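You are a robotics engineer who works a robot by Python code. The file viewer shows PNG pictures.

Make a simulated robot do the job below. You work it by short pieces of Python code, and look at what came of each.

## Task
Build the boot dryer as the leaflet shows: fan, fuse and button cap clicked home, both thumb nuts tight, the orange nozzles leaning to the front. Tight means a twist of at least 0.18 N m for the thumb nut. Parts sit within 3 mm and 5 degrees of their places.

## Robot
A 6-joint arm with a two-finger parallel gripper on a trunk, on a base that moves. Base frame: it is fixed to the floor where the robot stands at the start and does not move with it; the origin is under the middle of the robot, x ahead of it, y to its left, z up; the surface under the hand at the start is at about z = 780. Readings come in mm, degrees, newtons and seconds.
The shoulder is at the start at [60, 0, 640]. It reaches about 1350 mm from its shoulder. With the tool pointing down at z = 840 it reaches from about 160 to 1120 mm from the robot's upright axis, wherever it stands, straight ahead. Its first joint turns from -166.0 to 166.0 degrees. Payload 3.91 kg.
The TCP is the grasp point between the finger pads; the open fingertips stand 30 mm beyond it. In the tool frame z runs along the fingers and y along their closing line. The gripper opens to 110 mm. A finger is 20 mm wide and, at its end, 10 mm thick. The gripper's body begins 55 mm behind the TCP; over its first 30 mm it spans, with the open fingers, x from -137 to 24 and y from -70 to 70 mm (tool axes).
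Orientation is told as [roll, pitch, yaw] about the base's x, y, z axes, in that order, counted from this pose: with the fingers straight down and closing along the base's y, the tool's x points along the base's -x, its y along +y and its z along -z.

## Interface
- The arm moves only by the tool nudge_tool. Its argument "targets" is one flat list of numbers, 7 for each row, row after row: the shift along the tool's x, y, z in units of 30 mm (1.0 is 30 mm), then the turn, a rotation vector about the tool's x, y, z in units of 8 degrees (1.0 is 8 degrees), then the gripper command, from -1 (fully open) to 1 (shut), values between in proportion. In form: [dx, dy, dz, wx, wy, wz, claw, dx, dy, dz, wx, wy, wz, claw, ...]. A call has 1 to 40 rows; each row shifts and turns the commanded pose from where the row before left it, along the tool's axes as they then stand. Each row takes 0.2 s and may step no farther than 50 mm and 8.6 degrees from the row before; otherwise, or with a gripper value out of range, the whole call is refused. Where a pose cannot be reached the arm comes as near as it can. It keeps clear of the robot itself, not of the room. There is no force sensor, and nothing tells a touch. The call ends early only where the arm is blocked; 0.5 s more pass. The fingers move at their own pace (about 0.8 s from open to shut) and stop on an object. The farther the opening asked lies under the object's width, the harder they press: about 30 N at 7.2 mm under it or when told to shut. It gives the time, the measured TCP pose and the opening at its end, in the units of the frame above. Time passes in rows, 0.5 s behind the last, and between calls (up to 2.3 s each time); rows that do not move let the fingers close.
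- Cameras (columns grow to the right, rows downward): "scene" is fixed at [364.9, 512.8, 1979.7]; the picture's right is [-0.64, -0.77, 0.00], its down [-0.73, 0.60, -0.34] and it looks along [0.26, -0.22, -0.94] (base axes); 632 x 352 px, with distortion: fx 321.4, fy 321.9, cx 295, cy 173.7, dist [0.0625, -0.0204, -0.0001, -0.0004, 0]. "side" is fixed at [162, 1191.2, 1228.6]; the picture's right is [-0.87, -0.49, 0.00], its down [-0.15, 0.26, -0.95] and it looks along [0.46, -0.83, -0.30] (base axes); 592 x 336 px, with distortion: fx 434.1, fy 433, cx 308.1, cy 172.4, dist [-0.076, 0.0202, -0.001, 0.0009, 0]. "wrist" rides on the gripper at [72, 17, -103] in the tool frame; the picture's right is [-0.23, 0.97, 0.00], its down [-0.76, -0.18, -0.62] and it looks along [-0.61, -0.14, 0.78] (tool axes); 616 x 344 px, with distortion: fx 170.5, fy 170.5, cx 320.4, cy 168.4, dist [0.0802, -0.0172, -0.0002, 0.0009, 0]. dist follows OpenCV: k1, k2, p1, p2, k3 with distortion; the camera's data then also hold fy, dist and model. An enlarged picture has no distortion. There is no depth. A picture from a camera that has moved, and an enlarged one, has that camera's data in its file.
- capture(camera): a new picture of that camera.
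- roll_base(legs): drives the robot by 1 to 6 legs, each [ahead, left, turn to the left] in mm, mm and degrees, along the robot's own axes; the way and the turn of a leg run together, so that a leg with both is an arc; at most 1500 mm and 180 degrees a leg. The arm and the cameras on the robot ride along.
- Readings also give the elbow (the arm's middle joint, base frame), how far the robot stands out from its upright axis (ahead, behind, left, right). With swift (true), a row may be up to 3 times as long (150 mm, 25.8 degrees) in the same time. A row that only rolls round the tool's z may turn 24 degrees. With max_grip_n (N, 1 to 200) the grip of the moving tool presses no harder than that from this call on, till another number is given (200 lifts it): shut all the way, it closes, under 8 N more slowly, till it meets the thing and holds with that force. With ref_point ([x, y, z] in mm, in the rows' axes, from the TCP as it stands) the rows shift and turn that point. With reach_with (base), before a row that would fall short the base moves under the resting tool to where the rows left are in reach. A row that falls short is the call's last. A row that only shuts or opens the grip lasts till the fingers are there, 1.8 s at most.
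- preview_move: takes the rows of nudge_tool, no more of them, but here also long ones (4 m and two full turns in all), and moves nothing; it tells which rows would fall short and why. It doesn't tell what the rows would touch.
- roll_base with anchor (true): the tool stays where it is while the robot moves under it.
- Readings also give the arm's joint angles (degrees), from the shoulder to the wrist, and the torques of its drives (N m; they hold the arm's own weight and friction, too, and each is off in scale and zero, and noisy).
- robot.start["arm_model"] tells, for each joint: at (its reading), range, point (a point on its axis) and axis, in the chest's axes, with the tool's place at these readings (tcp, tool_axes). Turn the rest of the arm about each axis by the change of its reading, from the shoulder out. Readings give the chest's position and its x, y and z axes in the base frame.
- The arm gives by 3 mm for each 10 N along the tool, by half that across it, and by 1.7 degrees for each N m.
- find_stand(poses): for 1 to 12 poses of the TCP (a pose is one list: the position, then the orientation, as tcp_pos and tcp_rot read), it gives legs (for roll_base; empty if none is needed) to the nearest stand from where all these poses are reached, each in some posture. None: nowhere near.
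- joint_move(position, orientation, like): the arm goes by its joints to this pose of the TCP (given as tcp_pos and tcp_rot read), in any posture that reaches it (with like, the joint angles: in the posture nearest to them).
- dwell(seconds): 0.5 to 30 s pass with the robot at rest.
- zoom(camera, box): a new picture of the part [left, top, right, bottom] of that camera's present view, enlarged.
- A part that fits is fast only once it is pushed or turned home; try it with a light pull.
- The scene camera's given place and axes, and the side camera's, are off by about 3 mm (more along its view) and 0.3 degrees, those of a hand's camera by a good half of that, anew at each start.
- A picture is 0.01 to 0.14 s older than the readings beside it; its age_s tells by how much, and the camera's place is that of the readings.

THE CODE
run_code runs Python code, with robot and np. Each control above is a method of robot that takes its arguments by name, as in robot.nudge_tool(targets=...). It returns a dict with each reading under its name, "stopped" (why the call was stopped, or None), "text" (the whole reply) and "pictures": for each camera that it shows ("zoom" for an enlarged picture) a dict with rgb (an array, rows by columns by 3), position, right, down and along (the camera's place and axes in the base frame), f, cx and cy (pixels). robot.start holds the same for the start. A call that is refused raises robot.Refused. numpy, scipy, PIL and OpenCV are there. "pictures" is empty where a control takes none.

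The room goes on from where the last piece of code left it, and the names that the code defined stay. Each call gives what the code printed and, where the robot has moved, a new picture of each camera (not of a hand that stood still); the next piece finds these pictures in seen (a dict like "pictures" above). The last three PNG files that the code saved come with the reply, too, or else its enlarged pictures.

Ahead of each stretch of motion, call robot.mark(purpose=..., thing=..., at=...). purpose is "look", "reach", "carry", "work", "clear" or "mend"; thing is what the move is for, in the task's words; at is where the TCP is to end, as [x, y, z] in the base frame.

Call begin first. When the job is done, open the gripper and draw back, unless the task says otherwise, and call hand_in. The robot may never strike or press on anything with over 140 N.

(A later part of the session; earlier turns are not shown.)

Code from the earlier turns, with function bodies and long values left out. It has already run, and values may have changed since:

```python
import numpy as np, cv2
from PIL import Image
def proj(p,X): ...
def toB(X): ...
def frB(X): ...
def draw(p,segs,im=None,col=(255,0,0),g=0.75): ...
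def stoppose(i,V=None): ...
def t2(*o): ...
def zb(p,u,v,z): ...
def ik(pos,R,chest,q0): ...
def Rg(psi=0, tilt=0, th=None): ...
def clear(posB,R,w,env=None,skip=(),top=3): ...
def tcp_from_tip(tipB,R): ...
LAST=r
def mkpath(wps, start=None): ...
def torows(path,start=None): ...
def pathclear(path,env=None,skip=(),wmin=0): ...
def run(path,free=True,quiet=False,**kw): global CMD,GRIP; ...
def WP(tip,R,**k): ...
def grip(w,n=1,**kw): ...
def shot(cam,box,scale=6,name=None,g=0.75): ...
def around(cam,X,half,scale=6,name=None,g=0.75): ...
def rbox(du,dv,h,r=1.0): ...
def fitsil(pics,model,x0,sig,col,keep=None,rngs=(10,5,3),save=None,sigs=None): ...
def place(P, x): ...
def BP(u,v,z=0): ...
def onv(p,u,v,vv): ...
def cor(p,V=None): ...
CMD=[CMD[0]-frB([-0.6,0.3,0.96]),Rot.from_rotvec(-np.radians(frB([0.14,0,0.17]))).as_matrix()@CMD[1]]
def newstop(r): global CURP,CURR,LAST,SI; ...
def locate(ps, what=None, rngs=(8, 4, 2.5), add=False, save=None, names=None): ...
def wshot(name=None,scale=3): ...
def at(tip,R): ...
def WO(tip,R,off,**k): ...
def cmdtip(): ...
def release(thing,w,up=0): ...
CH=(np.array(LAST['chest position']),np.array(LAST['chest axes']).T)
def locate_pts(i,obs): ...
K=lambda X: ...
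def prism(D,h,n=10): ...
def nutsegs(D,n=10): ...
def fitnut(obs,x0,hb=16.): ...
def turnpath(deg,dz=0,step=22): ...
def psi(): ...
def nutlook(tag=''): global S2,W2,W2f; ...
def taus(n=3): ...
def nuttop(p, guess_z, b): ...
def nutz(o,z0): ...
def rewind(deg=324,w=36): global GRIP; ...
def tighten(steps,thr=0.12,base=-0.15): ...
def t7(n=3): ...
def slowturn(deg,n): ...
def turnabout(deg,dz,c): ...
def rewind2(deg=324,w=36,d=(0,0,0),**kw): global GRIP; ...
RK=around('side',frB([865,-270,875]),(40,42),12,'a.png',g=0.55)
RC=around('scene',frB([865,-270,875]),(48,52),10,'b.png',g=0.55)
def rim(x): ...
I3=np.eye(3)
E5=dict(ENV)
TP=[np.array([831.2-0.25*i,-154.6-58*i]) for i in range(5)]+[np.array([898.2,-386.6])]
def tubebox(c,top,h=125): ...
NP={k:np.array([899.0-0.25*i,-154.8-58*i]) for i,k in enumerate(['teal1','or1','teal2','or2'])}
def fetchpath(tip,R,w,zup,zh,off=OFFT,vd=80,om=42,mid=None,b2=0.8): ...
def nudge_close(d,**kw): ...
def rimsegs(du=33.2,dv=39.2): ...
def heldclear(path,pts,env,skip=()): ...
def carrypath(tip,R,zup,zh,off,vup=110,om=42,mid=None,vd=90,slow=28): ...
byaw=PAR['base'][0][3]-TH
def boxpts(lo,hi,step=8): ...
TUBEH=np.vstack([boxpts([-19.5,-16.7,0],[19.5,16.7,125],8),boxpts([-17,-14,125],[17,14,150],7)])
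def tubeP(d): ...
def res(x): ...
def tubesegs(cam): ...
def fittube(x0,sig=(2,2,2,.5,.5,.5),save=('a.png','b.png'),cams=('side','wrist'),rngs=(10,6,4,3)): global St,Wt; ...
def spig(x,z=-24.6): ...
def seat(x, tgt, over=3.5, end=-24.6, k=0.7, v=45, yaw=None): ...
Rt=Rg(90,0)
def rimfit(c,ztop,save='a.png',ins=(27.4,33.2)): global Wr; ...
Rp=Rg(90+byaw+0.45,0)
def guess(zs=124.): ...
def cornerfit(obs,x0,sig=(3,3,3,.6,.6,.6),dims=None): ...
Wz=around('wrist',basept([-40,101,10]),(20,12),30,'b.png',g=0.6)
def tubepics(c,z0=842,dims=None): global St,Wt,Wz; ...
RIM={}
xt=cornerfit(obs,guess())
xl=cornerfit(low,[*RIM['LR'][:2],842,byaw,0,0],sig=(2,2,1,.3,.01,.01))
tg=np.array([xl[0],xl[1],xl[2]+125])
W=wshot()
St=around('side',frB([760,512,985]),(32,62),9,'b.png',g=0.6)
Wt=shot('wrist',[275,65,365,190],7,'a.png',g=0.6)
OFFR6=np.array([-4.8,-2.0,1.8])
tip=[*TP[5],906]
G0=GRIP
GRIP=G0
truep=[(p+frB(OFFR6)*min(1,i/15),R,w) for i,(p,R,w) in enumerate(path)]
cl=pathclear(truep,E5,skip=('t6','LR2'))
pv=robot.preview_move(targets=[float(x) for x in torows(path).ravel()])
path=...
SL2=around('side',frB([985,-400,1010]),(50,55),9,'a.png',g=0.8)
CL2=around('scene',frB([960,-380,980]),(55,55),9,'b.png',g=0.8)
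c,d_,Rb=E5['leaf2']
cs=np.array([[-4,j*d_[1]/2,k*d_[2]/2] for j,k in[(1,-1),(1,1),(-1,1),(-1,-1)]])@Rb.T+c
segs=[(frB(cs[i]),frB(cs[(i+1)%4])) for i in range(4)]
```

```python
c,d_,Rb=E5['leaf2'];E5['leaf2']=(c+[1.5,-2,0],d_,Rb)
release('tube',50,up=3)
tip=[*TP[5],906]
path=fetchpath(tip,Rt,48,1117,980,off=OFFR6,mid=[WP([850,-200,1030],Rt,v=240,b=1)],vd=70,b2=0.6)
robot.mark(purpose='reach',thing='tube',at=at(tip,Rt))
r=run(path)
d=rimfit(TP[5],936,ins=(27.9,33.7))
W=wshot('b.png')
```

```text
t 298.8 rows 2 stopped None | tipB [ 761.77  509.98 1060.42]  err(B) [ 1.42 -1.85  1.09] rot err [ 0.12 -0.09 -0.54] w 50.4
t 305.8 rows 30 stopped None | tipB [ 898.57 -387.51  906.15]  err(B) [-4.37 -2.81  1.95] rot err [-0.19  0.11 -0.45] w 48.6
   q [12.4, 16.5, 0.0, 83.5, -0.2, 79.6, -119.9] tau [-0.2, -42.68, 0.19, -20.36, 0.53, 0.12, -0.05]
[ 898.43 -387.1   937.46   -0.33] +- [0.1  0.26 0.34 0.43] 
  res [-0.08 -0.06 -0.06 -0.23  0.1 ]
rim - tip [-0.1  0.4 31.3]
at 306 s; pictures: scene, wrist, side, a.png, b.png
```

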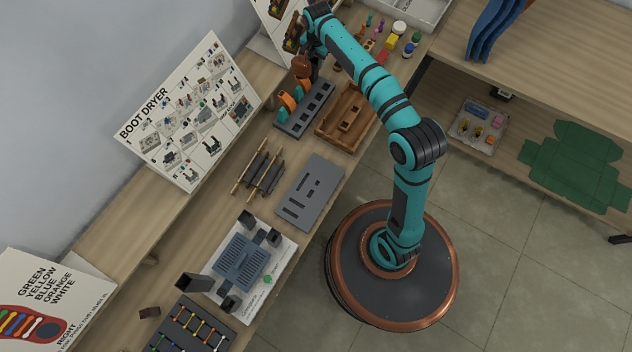

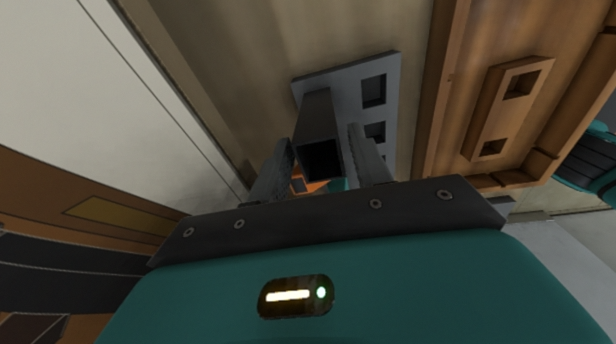

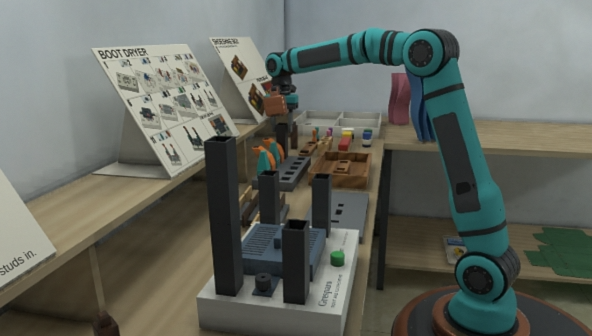

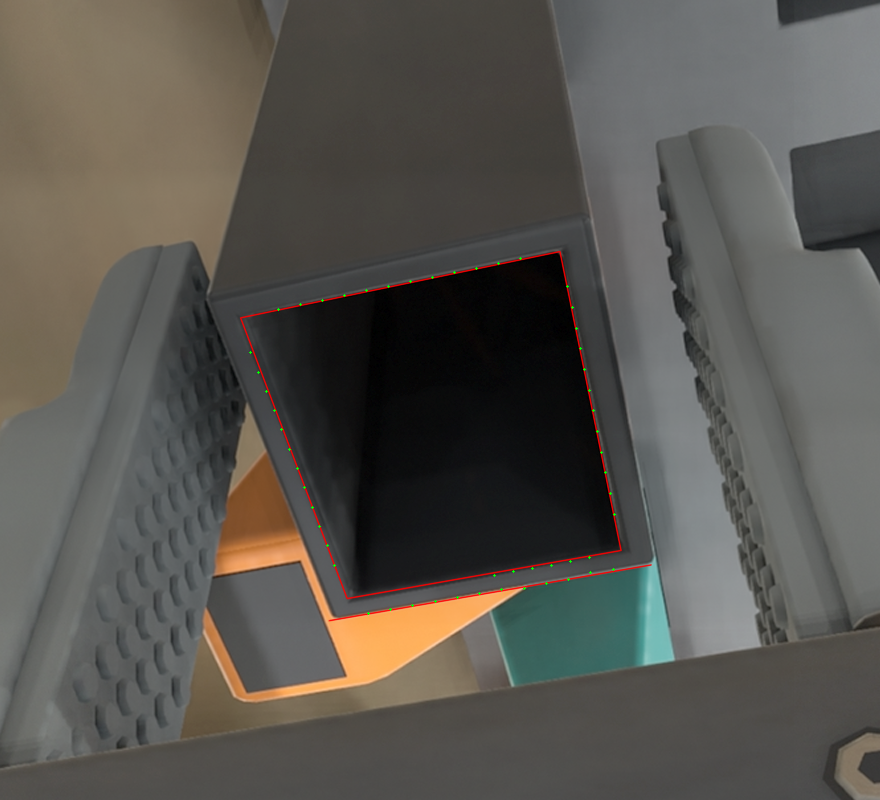

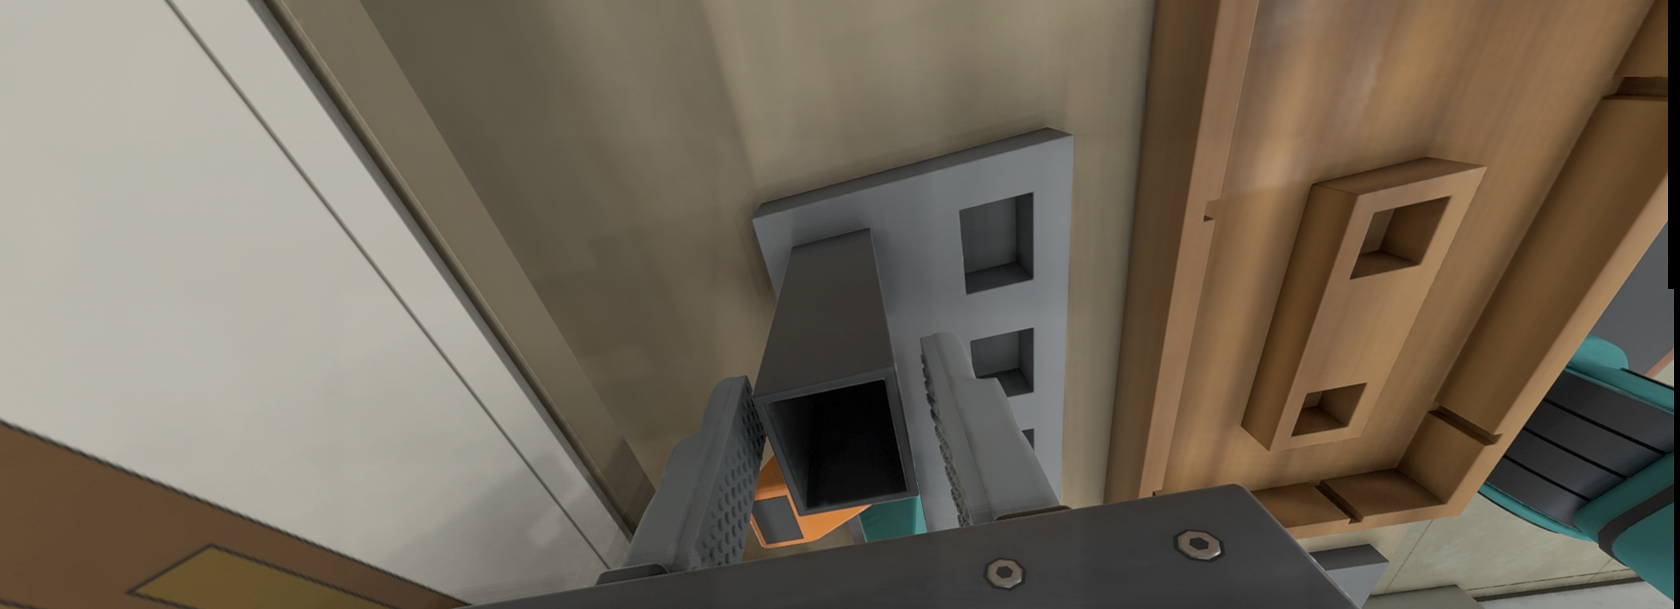

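```python
W6=W
r=grip(0)
assert 31<r['width']<35
del E5['t6']
OFFL=np.array([0.9,-0.6,1.5])
tip=np.array([758.4,275.0,1094])
path=carrypath(tip,Rp,1040,1120,OFFL,vup=130)
cl=heldclear(path[5:-3],TUBEH,E5);print(len(path),cl)
print(np.array([np.r_[toB(p+30*R[:,2]),w] for p,R,w in path]).round(0)[4:12])
if cl[0][0]>12:
    robot.mark(purpose='carry',thing='tube',at=at([tip[0],tip[1],1062],Rp))
    r=run(path)
```

```text
t 306.4 rows 1 stopped None | tipB [ 898.77 -387.62  906.64]  err(B) [-4.16 -2.94  2.44] rot err [-0.16  0.14 -0.45] w 33.0
   q [12.4, 16.6, 0.0, 83.4, -0.2, 79.8, -119.9] tau [-0.33, -43.27, 0.06, -21.46, 0.66, 0.3, -0.2]
25 [(19.8, 'held', 'or2top'), (28.9, 'held', 'leaf2'), (29.4, 'held', 'RR'), (29.6, 'held', 'shelf')]
[[ 903. -385.  972.    0.]
 [ 903. -385.  998.    0.]
 [ 903. -383. 1023.    0.]
 [ 899. -365. 1039.    0.]
 [ 890. -327. 1047.    0.]
 [ 880. -281. 1052.    0.]
 [ 870. -236. 1058.    0.]
 [ 860. -190. 1063.    0.]]
t 312.0 rows 25 stopped None | tipB [ 757.43  274.37 1093.52]  err(B) [-0.07 -1.24  1.02] rot err [ 0.01 -0.01 -0.56] w 33.0
   q [-46.0, -0.3, 0.0, 84.9, 0.0, 95.2, -61.6] tau [-0.47, -25.48, 0.31, -21.4, 0.6, 0.19, -0.16]
at 312 s; pictures: scene, wrist, side
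```

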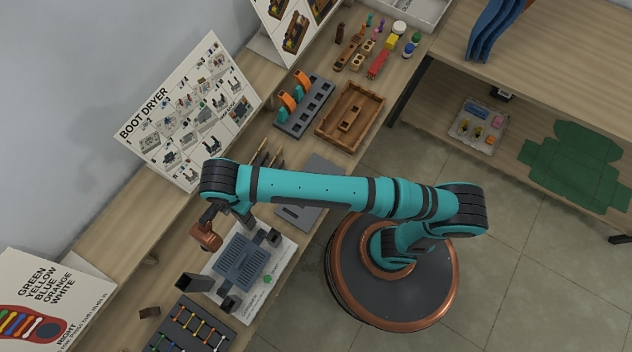

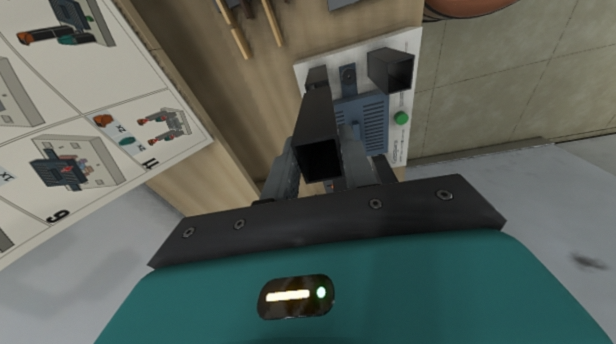

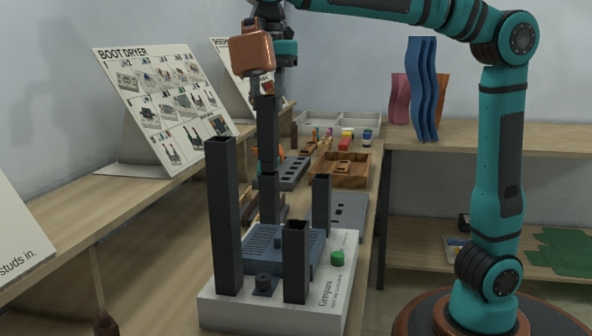

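```python
W=wshot();locate(W)
tubepics(RIM['RR'],967)
```

```text
stop121 [-0.41  0.22  0.51  0.04  0.08  0.08] +- [0.48 0.42 0.56 0.08 0.08 0.07] n 53 med 0.07
  seen tip [ 757.08  274.74 1094.02]  minus cmd [-0.42 -0.86  1.52] [ 0.07  0.05 -0.47]
Wt {'sBR': (200, 196), 'sFR': (382, 151), 'pBR': (229, 178), 'pFR': (364, 145), 'tBR': (102, 554), 'tFR': (439, 484), 'tFL': (496, 788), 'tBL': (214, 836)}
St {'sBL': (201, 759), 'sFL': (347, 767), 'sFR': (393, 721), 'pBL': (223, 852), 'pFL': (340, 859), 'pFR': (378, 818), 'tBL': (180, 184), 'tFL': (333, 188)}
Wz {'sBR': (174, 419), 'sFR': (799, 263), 'pBR': (275, 358), 'pFR': (737, 242)}
at 312 s; pictures: a.png, b.png, c.png
```

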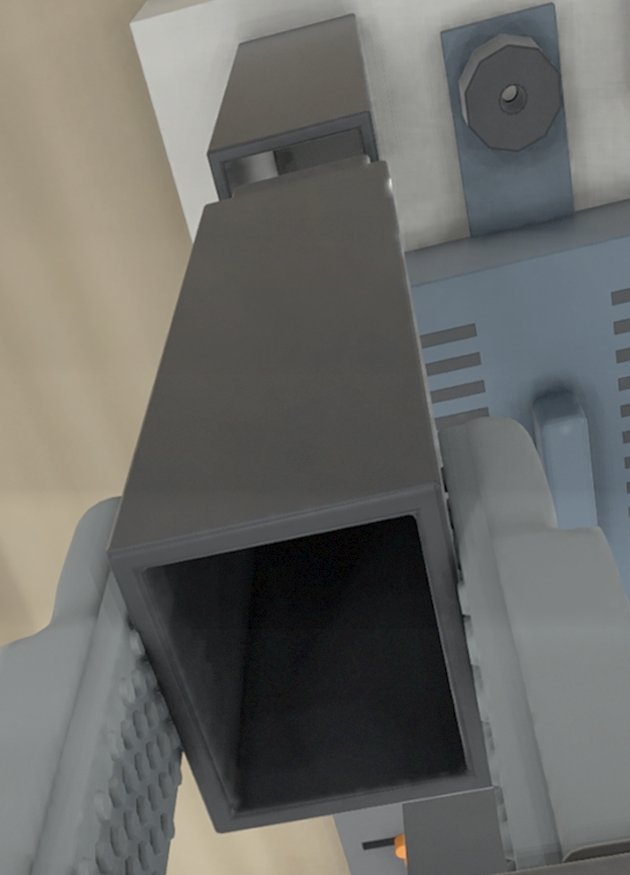

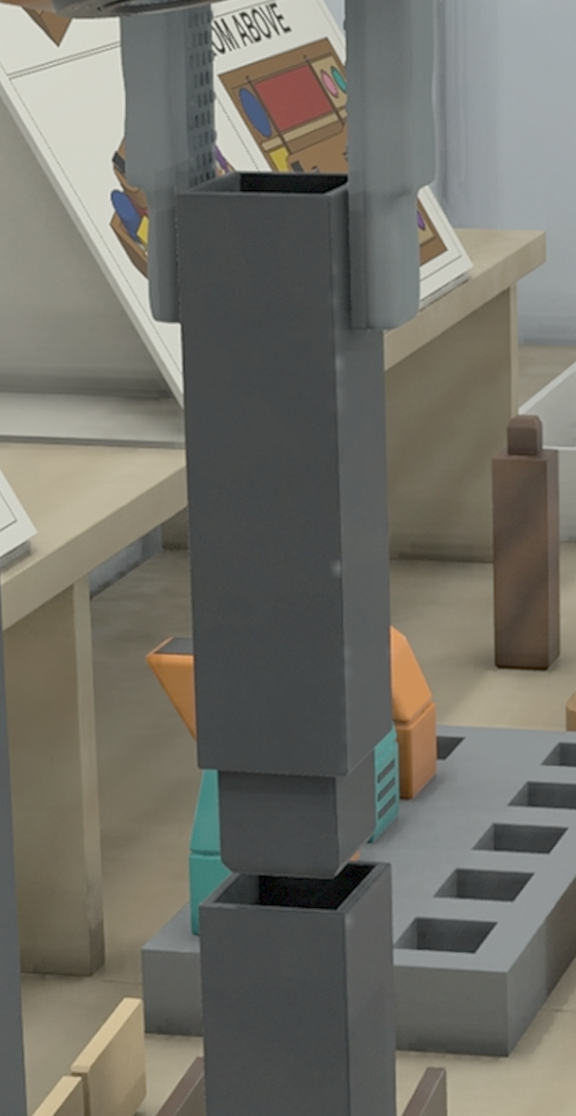

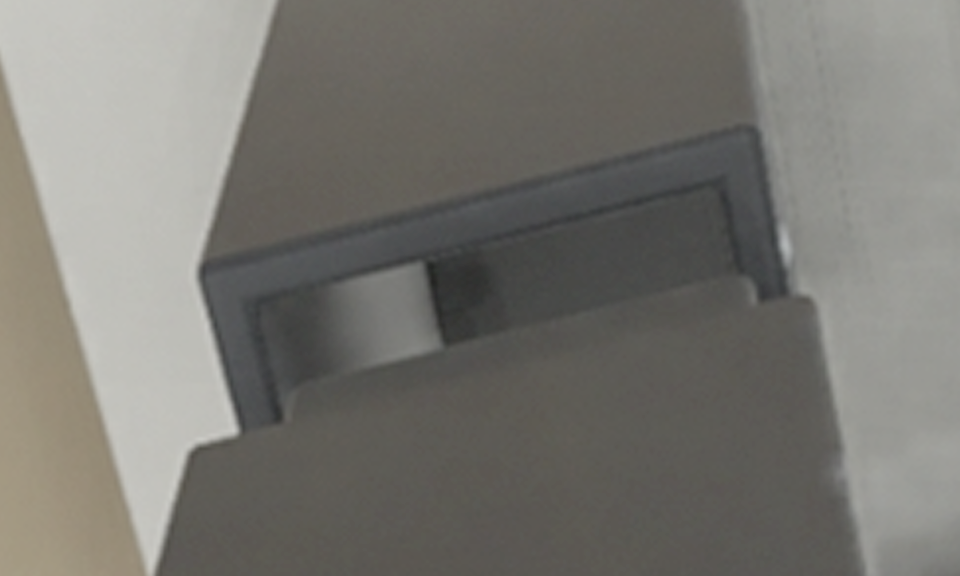

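```python
obs=[(Wz,'sBR',(189,450)),(Wz,'sFR',(815,293)),(Wz,'pBR',(292,388)),(Wz,'pFR',(751,273)),(Wt,'tBR',(108,553)),(Wt,'tFR',(438,482)),(Wt,'tFL',(492,786)),(Wt,'tBL',(218,834)),
(St,'sBL',(198,767)),(St,'sFL',(346,776)),(St,'sFR',(392,729)),(St,'tFL',(330,197)),(St,'tBL',(176,193)),(St,'pBL',(221,861)),(St,'pFL',(338,868))]
xt=cornerfit(obs,guess())
low=[(St,'tBL',(199,904)),(St,'tFL',(346,914)),(St,'tFR',(391,863)),(Wz,'tBR',(199,267)),(Wz,'tFR',(756,123))]
xl=cornerfit(low,[*RIM['RR'][:2],842,byaw,0,0],sig=(2,2,1,.3,.01,.01))
tg=np.array([xl[0],xl[1],xl[2]+125]);print('spigot end',spig(xt),'rim',tg)
```

```text
[756.82 276.84 998.86  -0.53   0.41   0.18] res mm [ 0.17 -0.2  -0.34  0.1  -0.01 -0.1  -0.14  0.03 -0.17  0.09  0.02  0.37  0.22  0.07 -0.34 -0.07  0.2   0.22 -0.09 -0.07 -0.    0.32  0.08 -0.33
  0.27 -0.24  0.01  0.15  0.04  0.08]
[758.18 274.94 841.84  -0.46   0.    -0.  ] res mm [ 0.39  0.19 -0.11 -0.04  0.02 -0.15  0.03 -0.06 -0.15  0.13]
spigot end [756.7 277.  974.3] rim [758.2 274.9 966.8]
at 312 s; pictures: none, as the robot has not moved
```

```python
seat(xt,tg+[0.1,0.1,0.2],over=4,k=0.7,yaw=xl[3])
W=wshot();locate(W)
St=around('side',frB([758,275,985]),(32,62),9,'b.png',g=0.6)
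Wt=shot('wrist',[275,65,365,190],7,'a.png',g=0.6)
RC2=around('scene',frB([890,-245,860]),(40,42),12,'c.png',g=0.7)
```

```text
shift [ 1.27 -1.38] rot [-0.28 -0.13  0.  ] dyaw 0.05 gap 7.2 depth 35.8
t 313.7 rows 7 stopped None | tipB [ 757.52  273.3  1062.27]  err(B) [-1.35 -0.91  5.59] rot err [-0.01 -0.18 -0.5 ] w 33.0
   q [-46.0, -0.8, 0.0, 88.8, -0.5, 91.7, -61.6] tau [0.47, -19.35, 0.18, -15.13, 0.34, 0.16, -0.16]
stop122 [-0.12 -0.24  0.07 -0.03  0.02  0.02] +- [0.5  0.39 0.64 0.09 0.08 0.07] n 43 med 0.03
  seen tip [ 757.31  273.1  1062.34]  minus cmd [-1.46 -1.12  5.66] [-0.02 -0.16 -0.49]
at 314 s; pictures: scene, wrist, side, b.png, a.png, c.png
```

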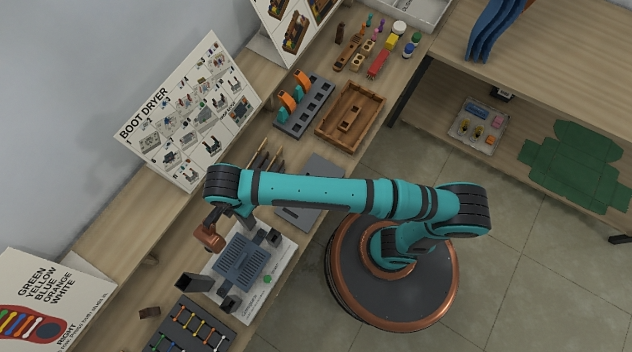

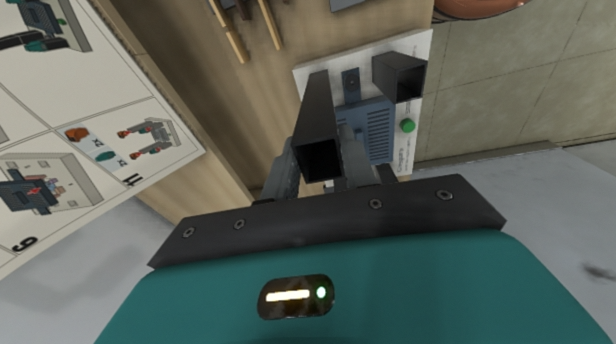

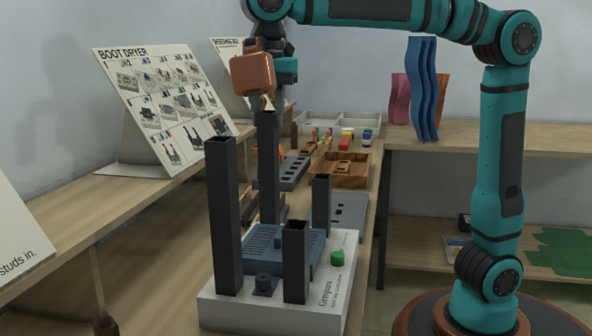

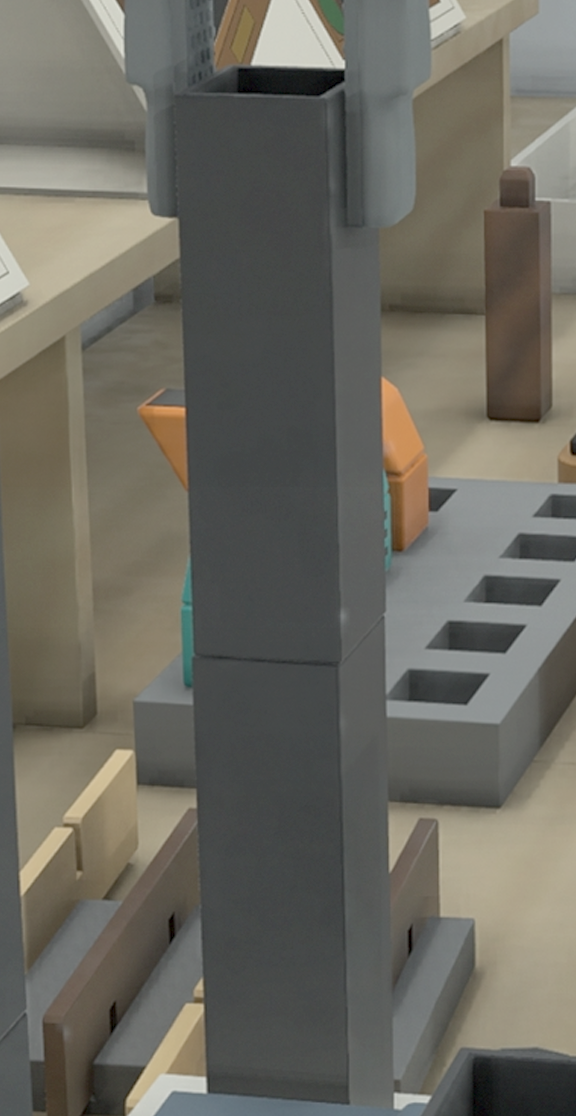

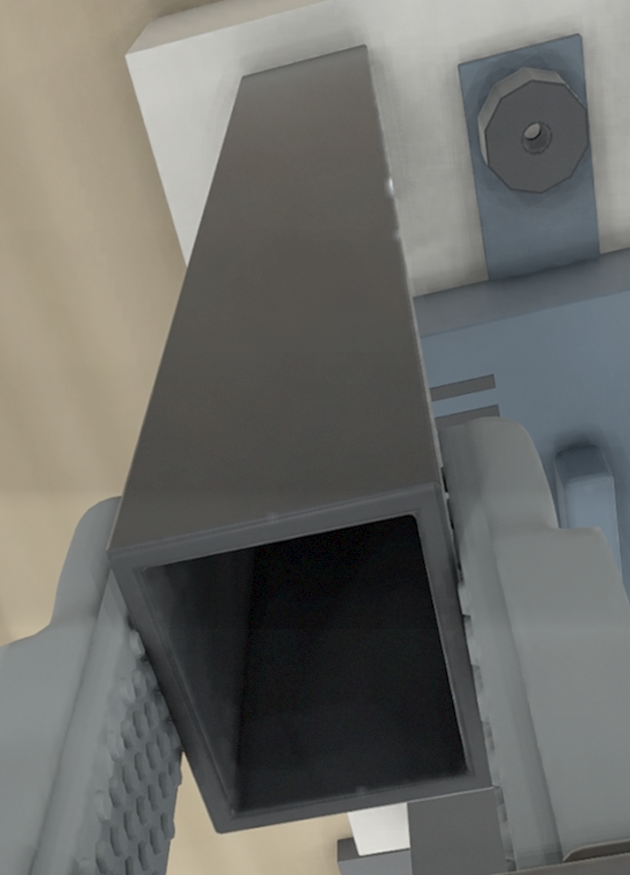

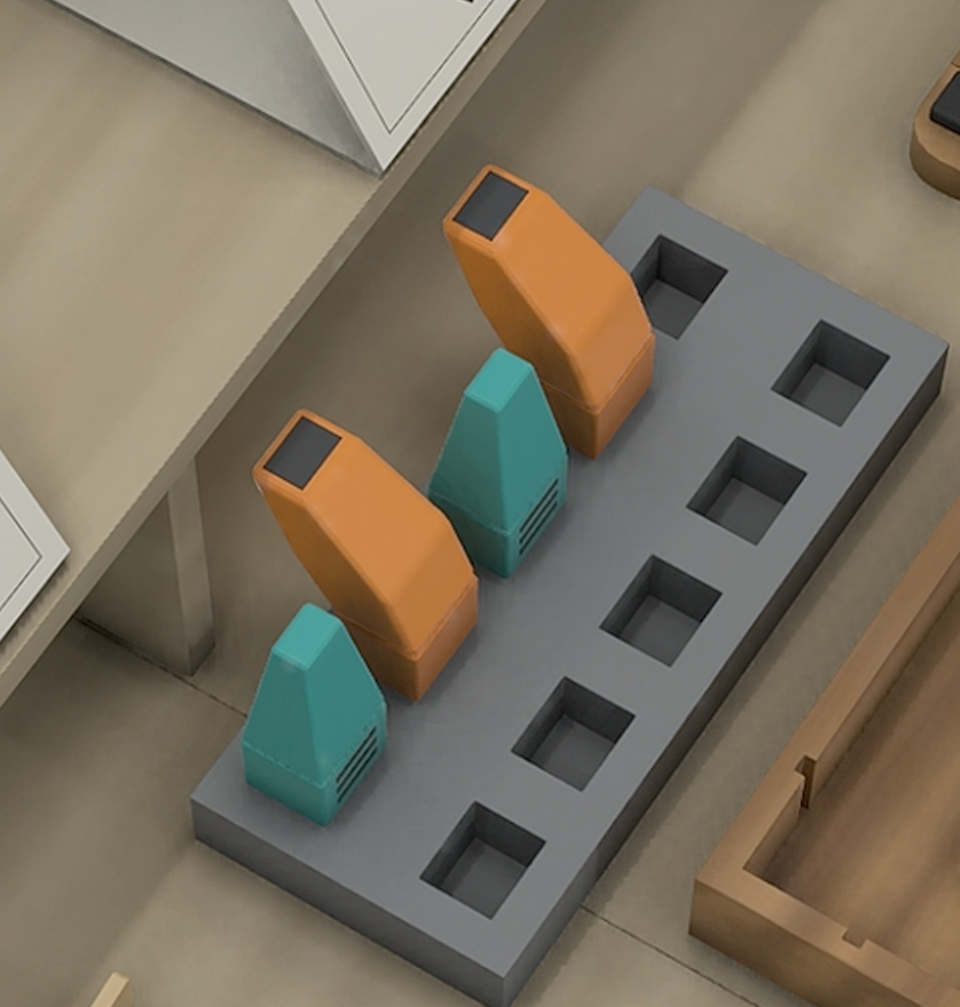

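```python
socks=[[(421,877),(477,801),(546,839),(492,917)],[(511,749),(565,676),(635,713),(582,790)],[(599,626),(652,554),(722,591),(671,666)],[(686,506),(738,435),(807,471),(757,545)],[(771,388),(822,319),(890,354),(840,425)]]
for s_ in socks: print(np.mean([zb(RC2,*p,811) for p in s_],0).round(1))
print([zb(RC2,*p,811).round(1) for p in [(661,235),(728,268),(678,338)]])
def tealP(h=85,tu=14,tv=18,r=1.8): return np.vstack([rbox(33.4,39.2,30,1.0)+[0,0,30],rbox(tu,tv,2*r+0.1,r)+[0,0,h]])
def ballkeep(*a,**k): return True
x1=fitsil([RC2,RK],lambda x:place(tealP(*x[4:7]),x[:4]),[*NP['teal1'],811,-0.2,85,14,18],[2,2,.3,.3,3,3,3],'teal',save='a.png')
x2=fitsil([RC2],lambda x:place(tealP(*x1[4:7]),x[:4]),[*NP['teal2'],811,-0.2],[2,2,.3,.3],'teal',save='b.png')
```

```text
[ 831.1 -154.5  811. ]
[ 831.1 -212.4  811. ]
[ 830.8 -270.2  811. ]
[ 830.5 -328.2  811. ]
[ 830.3 -386.4  811. ]
[array([ 912.1, -403.7,  811. ]), array([ 884.1, -404.5,  811. ]), array([ 883.9, -369.2,  811. ])]
[ 899.63 -154.49  811.04   -0.16   84.45   14.7    22.34] +- [0.12 0.24 0.2  0.27 0.38 0.33 0.63] [(94, 0.13), (128, 0.17)]
[ 899.07 -270.76  810.98   -0.17] +- [0.17 0.26 0.3  0.27] [(76, 0.14)]
at 314 s; pictures: a.png, b.png
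```

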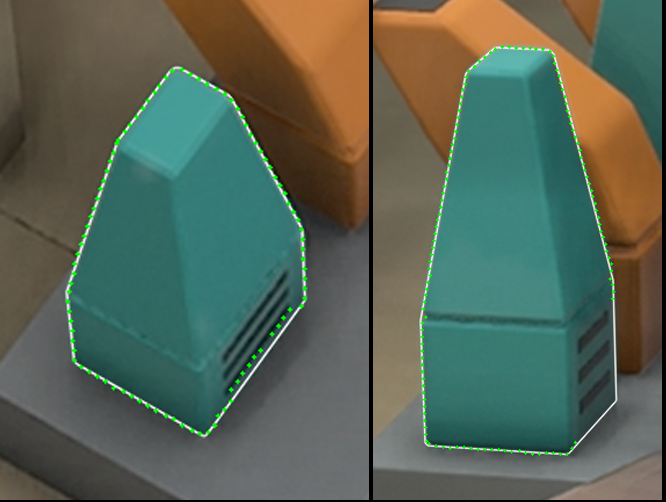

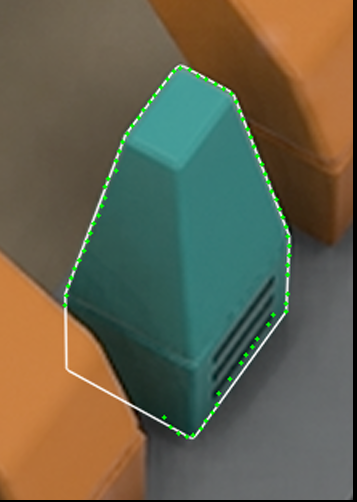

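```python
NP=dict(teal1=np.array([899.4,-154.5]),or1=np.array([899.2,-212.5]),teal2=np.array([899.0,-270.5]),or2=np.array([898.7,-328.4]))
E5['RR2']=tubebox(BP(70,-118),1092)
for k in list(E5):
    if k[:2] in('or','te'): del E5[k]
def bx(u0,u1,v,dv,z0,z1): return (np.array([(u0+u1)/2,v,(z0+z1)/2]),np.array([abs(u1-u0),dv,z1-z0]),I3)
def addnoz(k,c,z=811,s=1):
    u,v=c[:2]
    E5[k]=bx(u-16.7,u+16.7,v,39.2,z,z+30)
    if k[0]=='t':
        for i in range(5): f=i/5;E5[k+'_%d'%i]=bx(u-16.7+9.3*f,u+16.7-9.3*f,v,39.2-17*f,z+30+11*i,z+41+11*i)
    else:
        for i,(a,b,z0,z1) in enumerate([(-16.7,19,30,35),(-14.4,21,35,40),(-12,25,40,48),(-8.4,29,48,56),(-4.7,40,56,68),(11,52,68,81)]): E5[k+'_%d'%i]=bx(u+s*a,u+s*b,v,39.2,z+z0,z+z1)
def delnoz(k):
    for q in [q for q in E5 if q==k or q.startswith(k+'_')]: del E5[q]
for k,c in NP.items(): addnoz(k,c)
def own(k): return tuple(q for q in E5 if q==k or q.startswith(k+'_'))
for k in['teal1','teal2']:
  for tilt in(42,45,48):
    for ut in(893,896):
        R=Rg(-0.2,tilt);print(k,tilt,ut,clear(toB(tcp_from_tip([ut,NP[k][1],821.5],R)),R,47,E5,skip=own(k),top=5))
Wl=shot('wrist',[0,0,215,260],5,'a.png',g=0.9)
```

```text
teal1 42 893 [(0.5, 'fingers', 'or1_1'), (1.4, 'fingers', 'or1_0'), (3.8, 'fingers', 'or1'), (3.8, 'fingers', 'rack'), (4.6, 'fingers', 'or1_2')]
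teal1 42 896 [(-1.5, 'fingers', 'or1_0'), (-1.4, 'fingers', 'or1_1'), (1.8, 'fingers', 'or1'), (3.2, 'fingers', 'or1_2'), (3.8, 'fingers', 'rack')]
teal1 45 893 [(1.0, 'fingers', 'or1_0'), (1.8, 'fingers', 'or1_1'), (3.4, 'fingers', 'rack'), (3.9, 'fingers', 'or1'), (5.9, 'fingers', 'or1_2')]
teal1 45 896 [(-1.0, 'fingers', 'or1_1'), (-0.3, 'fingers', 'or1_0'), (2.8, 'fingers', 'or1'), (3.4, 'fingers', 'rack'), (4.2, 'fingers', 'or1_2')]
teal1 48 893 [(0.9, 'fingers', 'or1_0'), (3.1, 'fingers', 'rack'), (3.2, 'fingers', 'or1_1'), (4.4, 'fingers', 'or1'), (7.2, 'fingers', 'or1_2')]
teal1 48 896 [(0.2, 'fingers', 'or1_1'), (0.4, 'fingers', 'or1_0'), (2.3, 'fingers', 'or1'), (3.1, 'fingers', 'rack'), (5.3, 'fingers', 'or1_2')]
teal2 42 893 [(-0.0, 'fingers', 'or2_1'), (0.2, 'fingers', 'or1_1'), (1.0, 'fingers', 'or2_0'), (1.2, 'fingers', 'or1_0'), (3.6, 'fingers', 'or2')]
teal2 42 896 [(-1.5, 'fingers', 'or1_0'), (-1.5, 'fingers', 'or2_0'), (-1.4, 'fingers', 'or1_1'), (-1.4, 'fingers', 'or2_1'), (1.4, 'fingers', 'or2')]
teal2 45 893 [(1.0, 'fingers', 'or1_0'), (1.0, 'fingers', 'or2_0'), (1.3, 'fingers', 'or2_1'), (1.6, 'fingers', 'or1_1'), (3.4, 'fingers', 'rack')]
teal2 45 896 [(-1.0, 'fingers', 'or1_1'), (-1.0, 'fingers', 'or2_1'), (-0.8, 'fingers', 'or2_0'), (-0.6, 'fingers', 'or1_0'), (2.3, 'fingers', 'or2')]
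teal2 48 893 [(0.5, 'fingers', 'or2_0'), (0.7, 'fingers', 'or1_0'), (2.7, 'fingers', 'or2_1'), (2.9, 'fingers', 'or1_1'), (3.1, 'fingers', 'rack')]
teal2 48 896 [(-0.3, 'fingers', 'or2_1'), (-0.1, 'fingers', 'or1_1'), (0.3, 'fingers', 'or2_0'), (0.4, 'fingers', 'or1_0'), (2.2, 'fingers', 'or1')]
at 314 s; pictures: a.png
```

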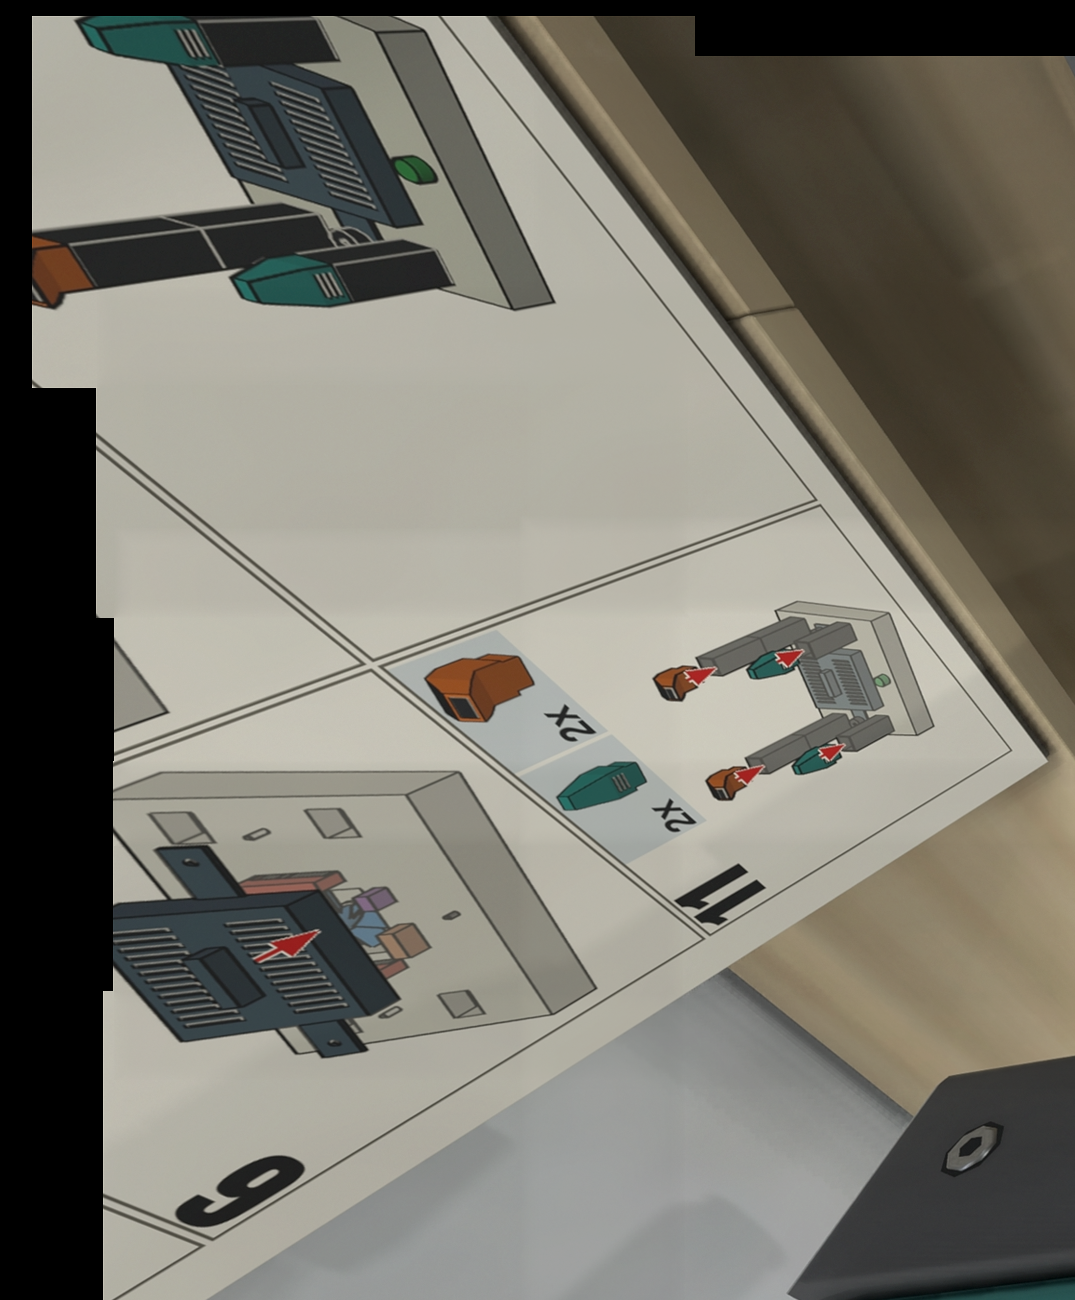

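```python
print('finger',onv(St,147,200,283.1).round(1),onv(St,125,75,284).round(1),onv(St,125,10,284).round(1),'tip u 757.3, w 33')
print(CH,[ (j['range']) for j in robot.start['arm_model']['joints']] if 'joints' in robot.start['arm_model'] else robot.start['arm_model'])
q0=np.array(LAST['joint angles'])
def qq(tip,R,q=None):
    q,e=ik(tcp_from_tip(tip,R),R,CH,q0 if q is None else q);return q.round(1),round(e,2)
print('now',qq(cmdtip(),CMD[1]),q0)
for k in['teal1','teal2']: print(k,qq([893,NP[k][1],822],Rg(0,45),[0,0,0,110,0,30,0]))
for k in['LF','RF']:
    for dz in(0,32): print(k,dz,qq([RIM[k][0]-6.3,RIM[k][1],978+dz],Rg(0,45),[-55,-10,0,110,-30,50,50]))
for t in(0,10,12,13,14):
    print('tilt',t)
    for k in['LR','RR']:
        print('  ',k,[qq([RIM[k][0]+5,RIM[k][1],1092+33+dz],Rg(0,-t),[-55,10,0,70,0,100,45])[0][5] for dz in(0,15,30)])
    for k in['or1','or2']:
        R=Rg(-180,-t);print('  ',k,qq([894,NP[k][1],844],R,[5,10,0,100,0,60,160]),clear(toB(tcp_from_tip([894,NP[k][1],844],R)),R,50,E5,skip=own(k)+own('teal1')+own('teal2')))
```

```text
finger [ 785.   283.1 1066.8] [ 788.6  284.  1094.1] [ 788.  284. 1108.] tip u 757.3, w 33
(array([228.6,  73.8, 639.5]), array([[ 1., -0.,  0.],
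       [ 0.,  1.,  0.],
       [-0., -0.,  1.]])) {'at': [-10.55, -5.2, 0.0, 89.1, -0.03, 95.99, 10.59], 'range': [[-164.0, 164.0], [-84.0, 118.0], [0.0, 0.0], [2.0, 147.0], [-164.0, 164.0], [-115.0, 115.0], [-172.0, 172.0]], 'point': [[-1.2, -0.1, -149.3], [-1.6, -0.2, 0.7], [-17.9, -3.2, 177.7], [-10.6, -1.8, 595.2], [155.5, 29.2, 660.2], [519.2, 96.9, 700.7], [519.5, 97.0, 630.7]], 'axis': [[0.0025, 0.0003, -1.0], [-0.1831, 0.9831, -0.0002], [0.0, 0.0, 0.0], [-0.1831, 0.9831, -0.0002], [0.9773, 0.182, 0.1088], [-0.1831, 0.9831, -0.0006], [0.0045, 0.0002, -1.0]], 'slides': [False, False, False, False, False, False, False], 'tcp': [520.1, 97.0, 495.7], 'tool_axes': [[-1.0, 0.0007, -0.0045], [0.0007, 1.0, 0.0002], [0.0045, 0.0002, -1.0]]}
Traceback (most recent call last):
  File "code154", line 6, in qq
    q,e=ik(tcp_from_tip(tip,R),R,CH,q0 if q is None else q);return q.round(1),round(e,2)
        ~~^^^^^^^^^^^^^^^^^^^^^^^^^^^^^^^^^^^^^^^^^^^^^^^^^
  File "code15", line 15, in ik
    s=least_squares(res,np.array(q0,float)[ACT],method='lm');q=np.zeros(7);q[ACT]=s.x;return q,np.linalg.norm(s.fun)
  File "code15", line 13, in res
    q=np.zeros(7);q[ACT]=x;p,Rr,_=fk(q,chest)
                                  ~~^^^^^^^^^
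  File "code15", line 10, in fk
    return cp+cR@(R@TP+t),cR@R@TA,[cp+cR@x for x in pts_]
                  ~^~~
ValueError: matmul: Input operand 1 has a mismatch in its core dimension 0, with gufunc signature (n?,k),(k,m?)->(n?,m?) (size 6 is different from 3)
at 314 s; pictures: none, as the robot has not moved
```

```python
TUBEPOS=TP;TP=np.array(robot.start['arm_model']['tcp'])
print('now',qq(cmdtip(),CMD[1]),q0)
for k in['teal1','teal2']: print(k,qq([893,NP[k][1],822],Rg(0,45),[0,0,0,110,0,30,0]))
for k in['LF','RF']:
    for dz in(0,32): print(k,dz,qq([RIM[k][0]-6.3,RIM[k][1],978+dz],Rg(0,45),[-55,-10,0,110,-30,50,50]))
for t in(0,10,12,13,14):
    print('tilt',t)
    for k in['LR','RR']:
        print('  ',k,[float(qq([RIM[k][0]+5,RIM[k][1],1092+33+dz],Rg(0,-t),[-55,10,0,70,0,100,45])[0][5]) for dz in(0,15,30)])
    for k in['or1','or2']:
        R=Rg(-180,-t);print('  ',k,qq([894,NP[k][1],844],R,[5,10,0,100,0,60,160]),clear(toB(tcp_from_tip([894,NP[k][1],844],R)),R,50,E5,skip=own(k)+own('teal1')+own('teal2')))
```

```text
now (array([-45.9,  -0.4,   0. ,  89.1,  -0.2,  91.3, -62.2]), np.float64(0.0)) [-46.   -0.8   0.   88.8  -0.5  91.7 -61.6]
teal1 (array([ -0.5,  -2.4,   0. , 123.9,  40.5,  19.3, -51.4]), np.float64(0.0))
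teal2 (array([ 11. ,   1.9,   0. , 119.2,  50.2,  26.5, -68.4]), np.float64(0.0))
LF 0 (array([-83. ,  -2.2,   0. , 106.4, -46.3,  62.3,  82.5]), np.float64(0.0))
LF 32 (array([-82.9,  -2.6,   0. , 103.5, -45.1,  64.6,  79.8]), np.float64(0.0))
RF 0 (array([-67.3, -22.2,   0. , 123.5, -41.6,  53.7,  67.2]), np.float64(0.0))
RF 32 (array([-67.3, -22.5,   0. , 120.3, -40. ,  56.3,  64.4]), np.float64(0.0))
tilt 0
   LR [102.5, 104.4, 106.4]
   RR [98.7, 100.3, 102.0]
   or1 (array([ -0. ,  10.8,   0. ,  98.3,   0.1,  71. , 162. ]), np.float64(0.0)) [(16.8, 'cam', 'shelf'), (27.6, 'cam', 'leaf2'), (31.7, 'flange', 'shelf')]
   or2 (array([  8.6,  15. ,   0. ,  92.7,   0.1,  72.3, 153.4]), np.float64(0.0)) [(-4.0, 'cam', 'leaf2'), (16.8, 'cam', 'shelf'), (26.7, 'flange', 'leaf2')]
tilt 10
   LR [111.0, 112.9, 115.0]
   RR [107.8, 109.4, 111.1]
   or1 (array([  1.1,   7.3,   0. , 103.1,   3.8,  60.2, 159.3]), np.float64(0.0)) [(28.7, 'cam', 'shelf'), (31.3, 'fingers', 'rack'), (33.3, 'cam', 'leaf2')]
   or2 (array([ 10.1,  11.7,   0. ,  97.6,   5.4,  62.1, 149.7]), np.float64(0.0)) [(3.5, 'cam', 'leaf2'), (28.7, 'cam', 'shelf'), (31.3, 'fingers', 'rack')]
tilt 12
   LR [112.6, 114.6, 116.6]
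   RR [109.5, 111.2, 112.9]
   or1 (array([  1.3,   6.7,   0. , 104.1,   4.7,  58.1, 158.6]), np.float64(0.0)) [(30.9, 'fingers', 'rack'), (31.1, 'cam', 'shelf'), (36.1, 'cam', 'leaf2')]
   or2 (array([ 10.4,  11. ,   0. ,  98.6,   6.6,  60. , 148.8]), np.float64(0.0)) [(9.1, 'cam', 'leaf2'), (30.9, 'fingers', 'rack'), (31.0, 'cam', 'shelf')]
tilt 13
   LR [113.4, 115.4, 117.5]
   RR [110.4, 112.1, 113.8]
   or1 (array([  1.4,   6.3,   0. , 104.6,   5.2,  57. , 158.2]), np.float64(0.0)) [(30.8, 'fingers', 'rack'), (32.3, 'cam', 'shelf'), (37.7, 'cam', 'leaf2')]
   or2 (array([ 10.6,  10.7,   0. ,  99.1,   7.3,  59. , 148.3]), np.float64(0.0)) [(11.9, 'cam', 'leaf2'), (30.8, 'fingers', 'rack'), (32.3, 'cam', 'shelf')]
tilt 14
   LR [114.2, 116.2, 118.3]
   RR [111.3, 113.0, 114.7]
   or1 (array([  1.5,   6. ,   0. , 105. ,   5.7,  55.9, 157.8]), np.float64(0.0)) [(30.6, 'fingers', 'rack'), (33.6, 'cam', 'shelf'), (39.4, 'cam', 'leaf2')]
   or2 (array([ 10.7,  10.4,   0. ,  99.5,   8. ,  58. , 147.7]), np.float64(0.0)) [(14.7, 'cam', 'leaf2'), (30.6, 'fingers', 'rack'), (33.5, 'cam', 'shelf')]
at 314 s; pictures: none, as the robot has not moved
```

```python
Rte=Rg(-0.2,45);ax45=np.array([1,0,-1])/2**.5
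OFFN=np.array([-3.2,-1.8,2.2])
def qpath(path,q=None):
    q=np.array(LAST['joint angles']) if q is None else q;out=[]
    for p,R,w in path:
        q,e=ik(p,R,CH,q);out.append(q.copy())
    return np.array(out)
def truth(path,off,n=12): return [(p+frB(off)*min(1,i/n),R,w) for i,(p,R,w) in enumerate(path)]
def tealfetch(k,zup,mid,w=47):
    g=np.array([893,NP[k][1],822.]);t=cmdtip()
    return g,mkpath([WP([t[0],t[1],zup],CMD[1],v=140,b=1)]+mid+[WO(g-ax45*100,Rte,OFFN,v=230,b=1,w=w,om=42),WO(g-ax45*40,Rte,OFFN,v=90)])
G0=GRIP;GRIP=50
g,path=tealfetch('teal1',1117,[]);GRIP=G0
print(len(path),pathclear(truth(path,OFFN),E5,skip=('RR2',)),pathclear(truth(path,OFFN),{'RR2':E5['RR2']}))
print(np.c_[np.array([toB(p+30*R[:,2]) for p,R,w in path]),qpath(path)].round(0))
pv=robot.preview_move(targets=[float(x) for x in torows(path).ravel()]);print(pv['text'][:300])
```

```text
20 [(12.7, 'fingers', 'teal1_0'), (13.9, 'fingers', 'teal1_1'), (15.4, 'fingers', 'or1_1'), (16.3, 'fingers', 'or1_2')] [(8.1, 'fingers', 'RR2'), (52.1, 'copper', 'RR2'), (61.9, 'housing', 'RR2'), (65.0, 'box', 'RR2')]
[[ 759.  274. 1069.  -46.   -0.    0.   88.   -0.   93.  -62.]
 [ 759.  274. 1096.  -46.    0.    0.   84.   -0.   96.  -62.]
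 [ 759.  270. 1113.  -45.    0.    0.   83.   -0.   97.  -62.]
 [ 762.  251. 1104.  -43.   -2.    0.   85.    1.   93.  -60.]
 [ 768.  219. 1085.  -40.   -4.    0.   90.    2.   88.  -57.]
 [ 773.  184. 1066.  -36.   -7.    0.   95.    3.   81.  -54.]
 [ 779.  150. 1047.  -32.   -9.    0.   99.    5.   75.  -51.]
 [ 785.  115. 1028.  -27.  -11.    0.  103.    6.   69.  -49.]
 [ 791.   80. 1009.  -23.  -12.    0.  107.    8.   63.  -47.]
 [ 796.   44.  991.  -19.  -13.    0.  111.   10.   58.  -45.]
 [ 802.    8.  972.  -15.  -14.    0.  114.   13.   52.  -44.]
 [ 808.  -28.  954.  -11.  -14.    0.  117.   16.   46.  -43.]
 [ 813.  -64.  935.   -7.  -14.    0.  120.   20.   40.  -42.]
 [ 818. -100.  917.   -3.  -13.    0.  122.   24.   35.  -42.]
 [ 823. -133.  900.    0.  -12.    0.  124.   28.   30.  -42.]
 [ 830. -150.  887.    1.  -11.    0.  125.   32.   27.  -43.]
 [ 841. -153.  875.    1.   -9.    0.  125.   33.   25.  -44.]
 [ 854. -153.  862.    1.   -8.    0.  125.   34.   24.  -45.]
 [ 864. -153.  852.    0.   -6.    0.  125.   36.   22.  -47.]
 [ 868. -153.  848.    0.   -6.    0.  124.   36.   22.  -47.]]
every row is in reach
at 314 s; pictures: scene, wrist, side
```

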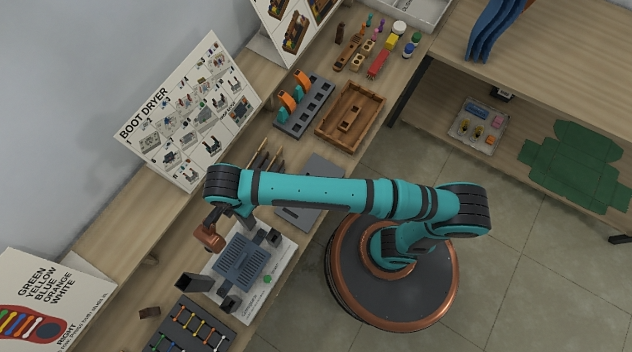

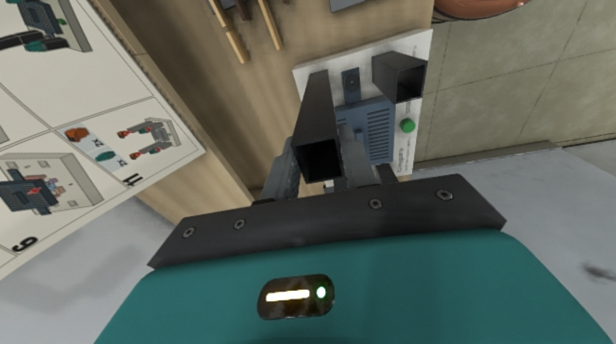

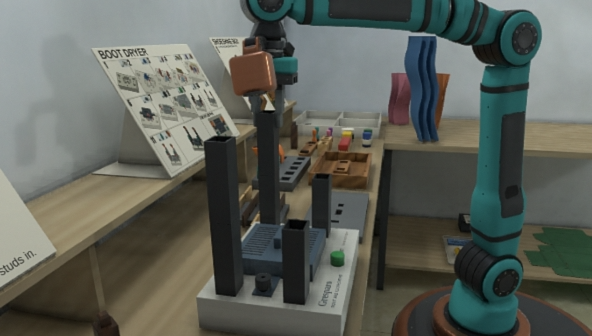

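```python
release('tube',50,up=3)
g,path=tealfetch('teal1',1126,[])
robot.mark(purpose='reach',thing='teal nozzle',at=at(g,Rte))
r=run(path)
```

```text
t 315.2 rows 2 stopped None | tipB [ 757.57  271.8  1060.96]  err(B) [-1.27 -2.4   1.28] rot err [-0.04 -0.14 -0.54] w 50.2
t 320.0 rows 20 stopped None | tipB [ 864.16 -155.72  850.06]  err(B) [-3.65 -2.93  2.09] rot err [ 0.05  0.3  -0.29] w 46.5
   q [0.6, -6.6, 0.0, 124.5, 35.2, 22.5, -46.2] tau [-0.91, -17.91, 0.29, -19.86, 0.66, -0.65, -0.21]
at 320 s; pictures: scene, wrist, side
```

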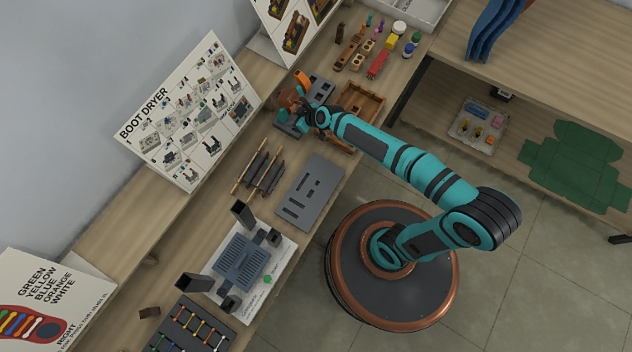

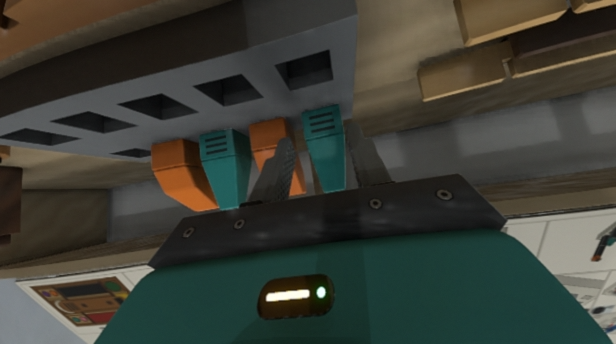

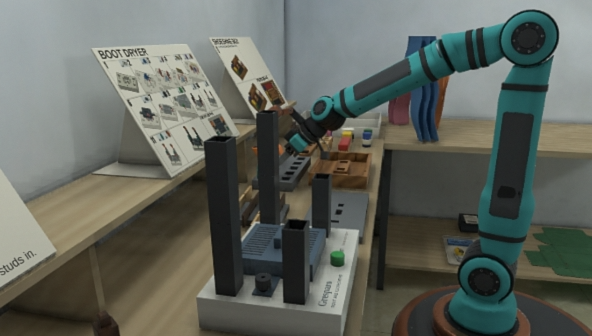

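```python
W=wshot('a.png')
Wn=around('wrist',frB([890,-154.5,840]),(60,60),7,'b.png',g=0.7)
Sn=around('side',frB([870,-154.5,860]),(36,34),12,'c.png',g=0.7)
TEAL=tealP(84.5,14.7,22.3)
tp,R=stoppose(SI);print('tip',toB(tp+30*R[:,2]))
P=tubeP([33.4,39.2,30,27,32,22])
print({k:tuple(proj(cor(Wn),place(P[k][None],[*NP['teal1'],811,-0.2]))[0].round().astype(int).tolist()) for k in['sFL','sFR','tFL','tFR']})
```

```text
tip [ 864.2 -155.7  850.1]
{'sFL': (514, 183), 'sFR': (251, 245), 'tFL': (551, 383), 'tFR': (281, 440)}
at 320 s; pictures: a.png, b.png, c.png
```

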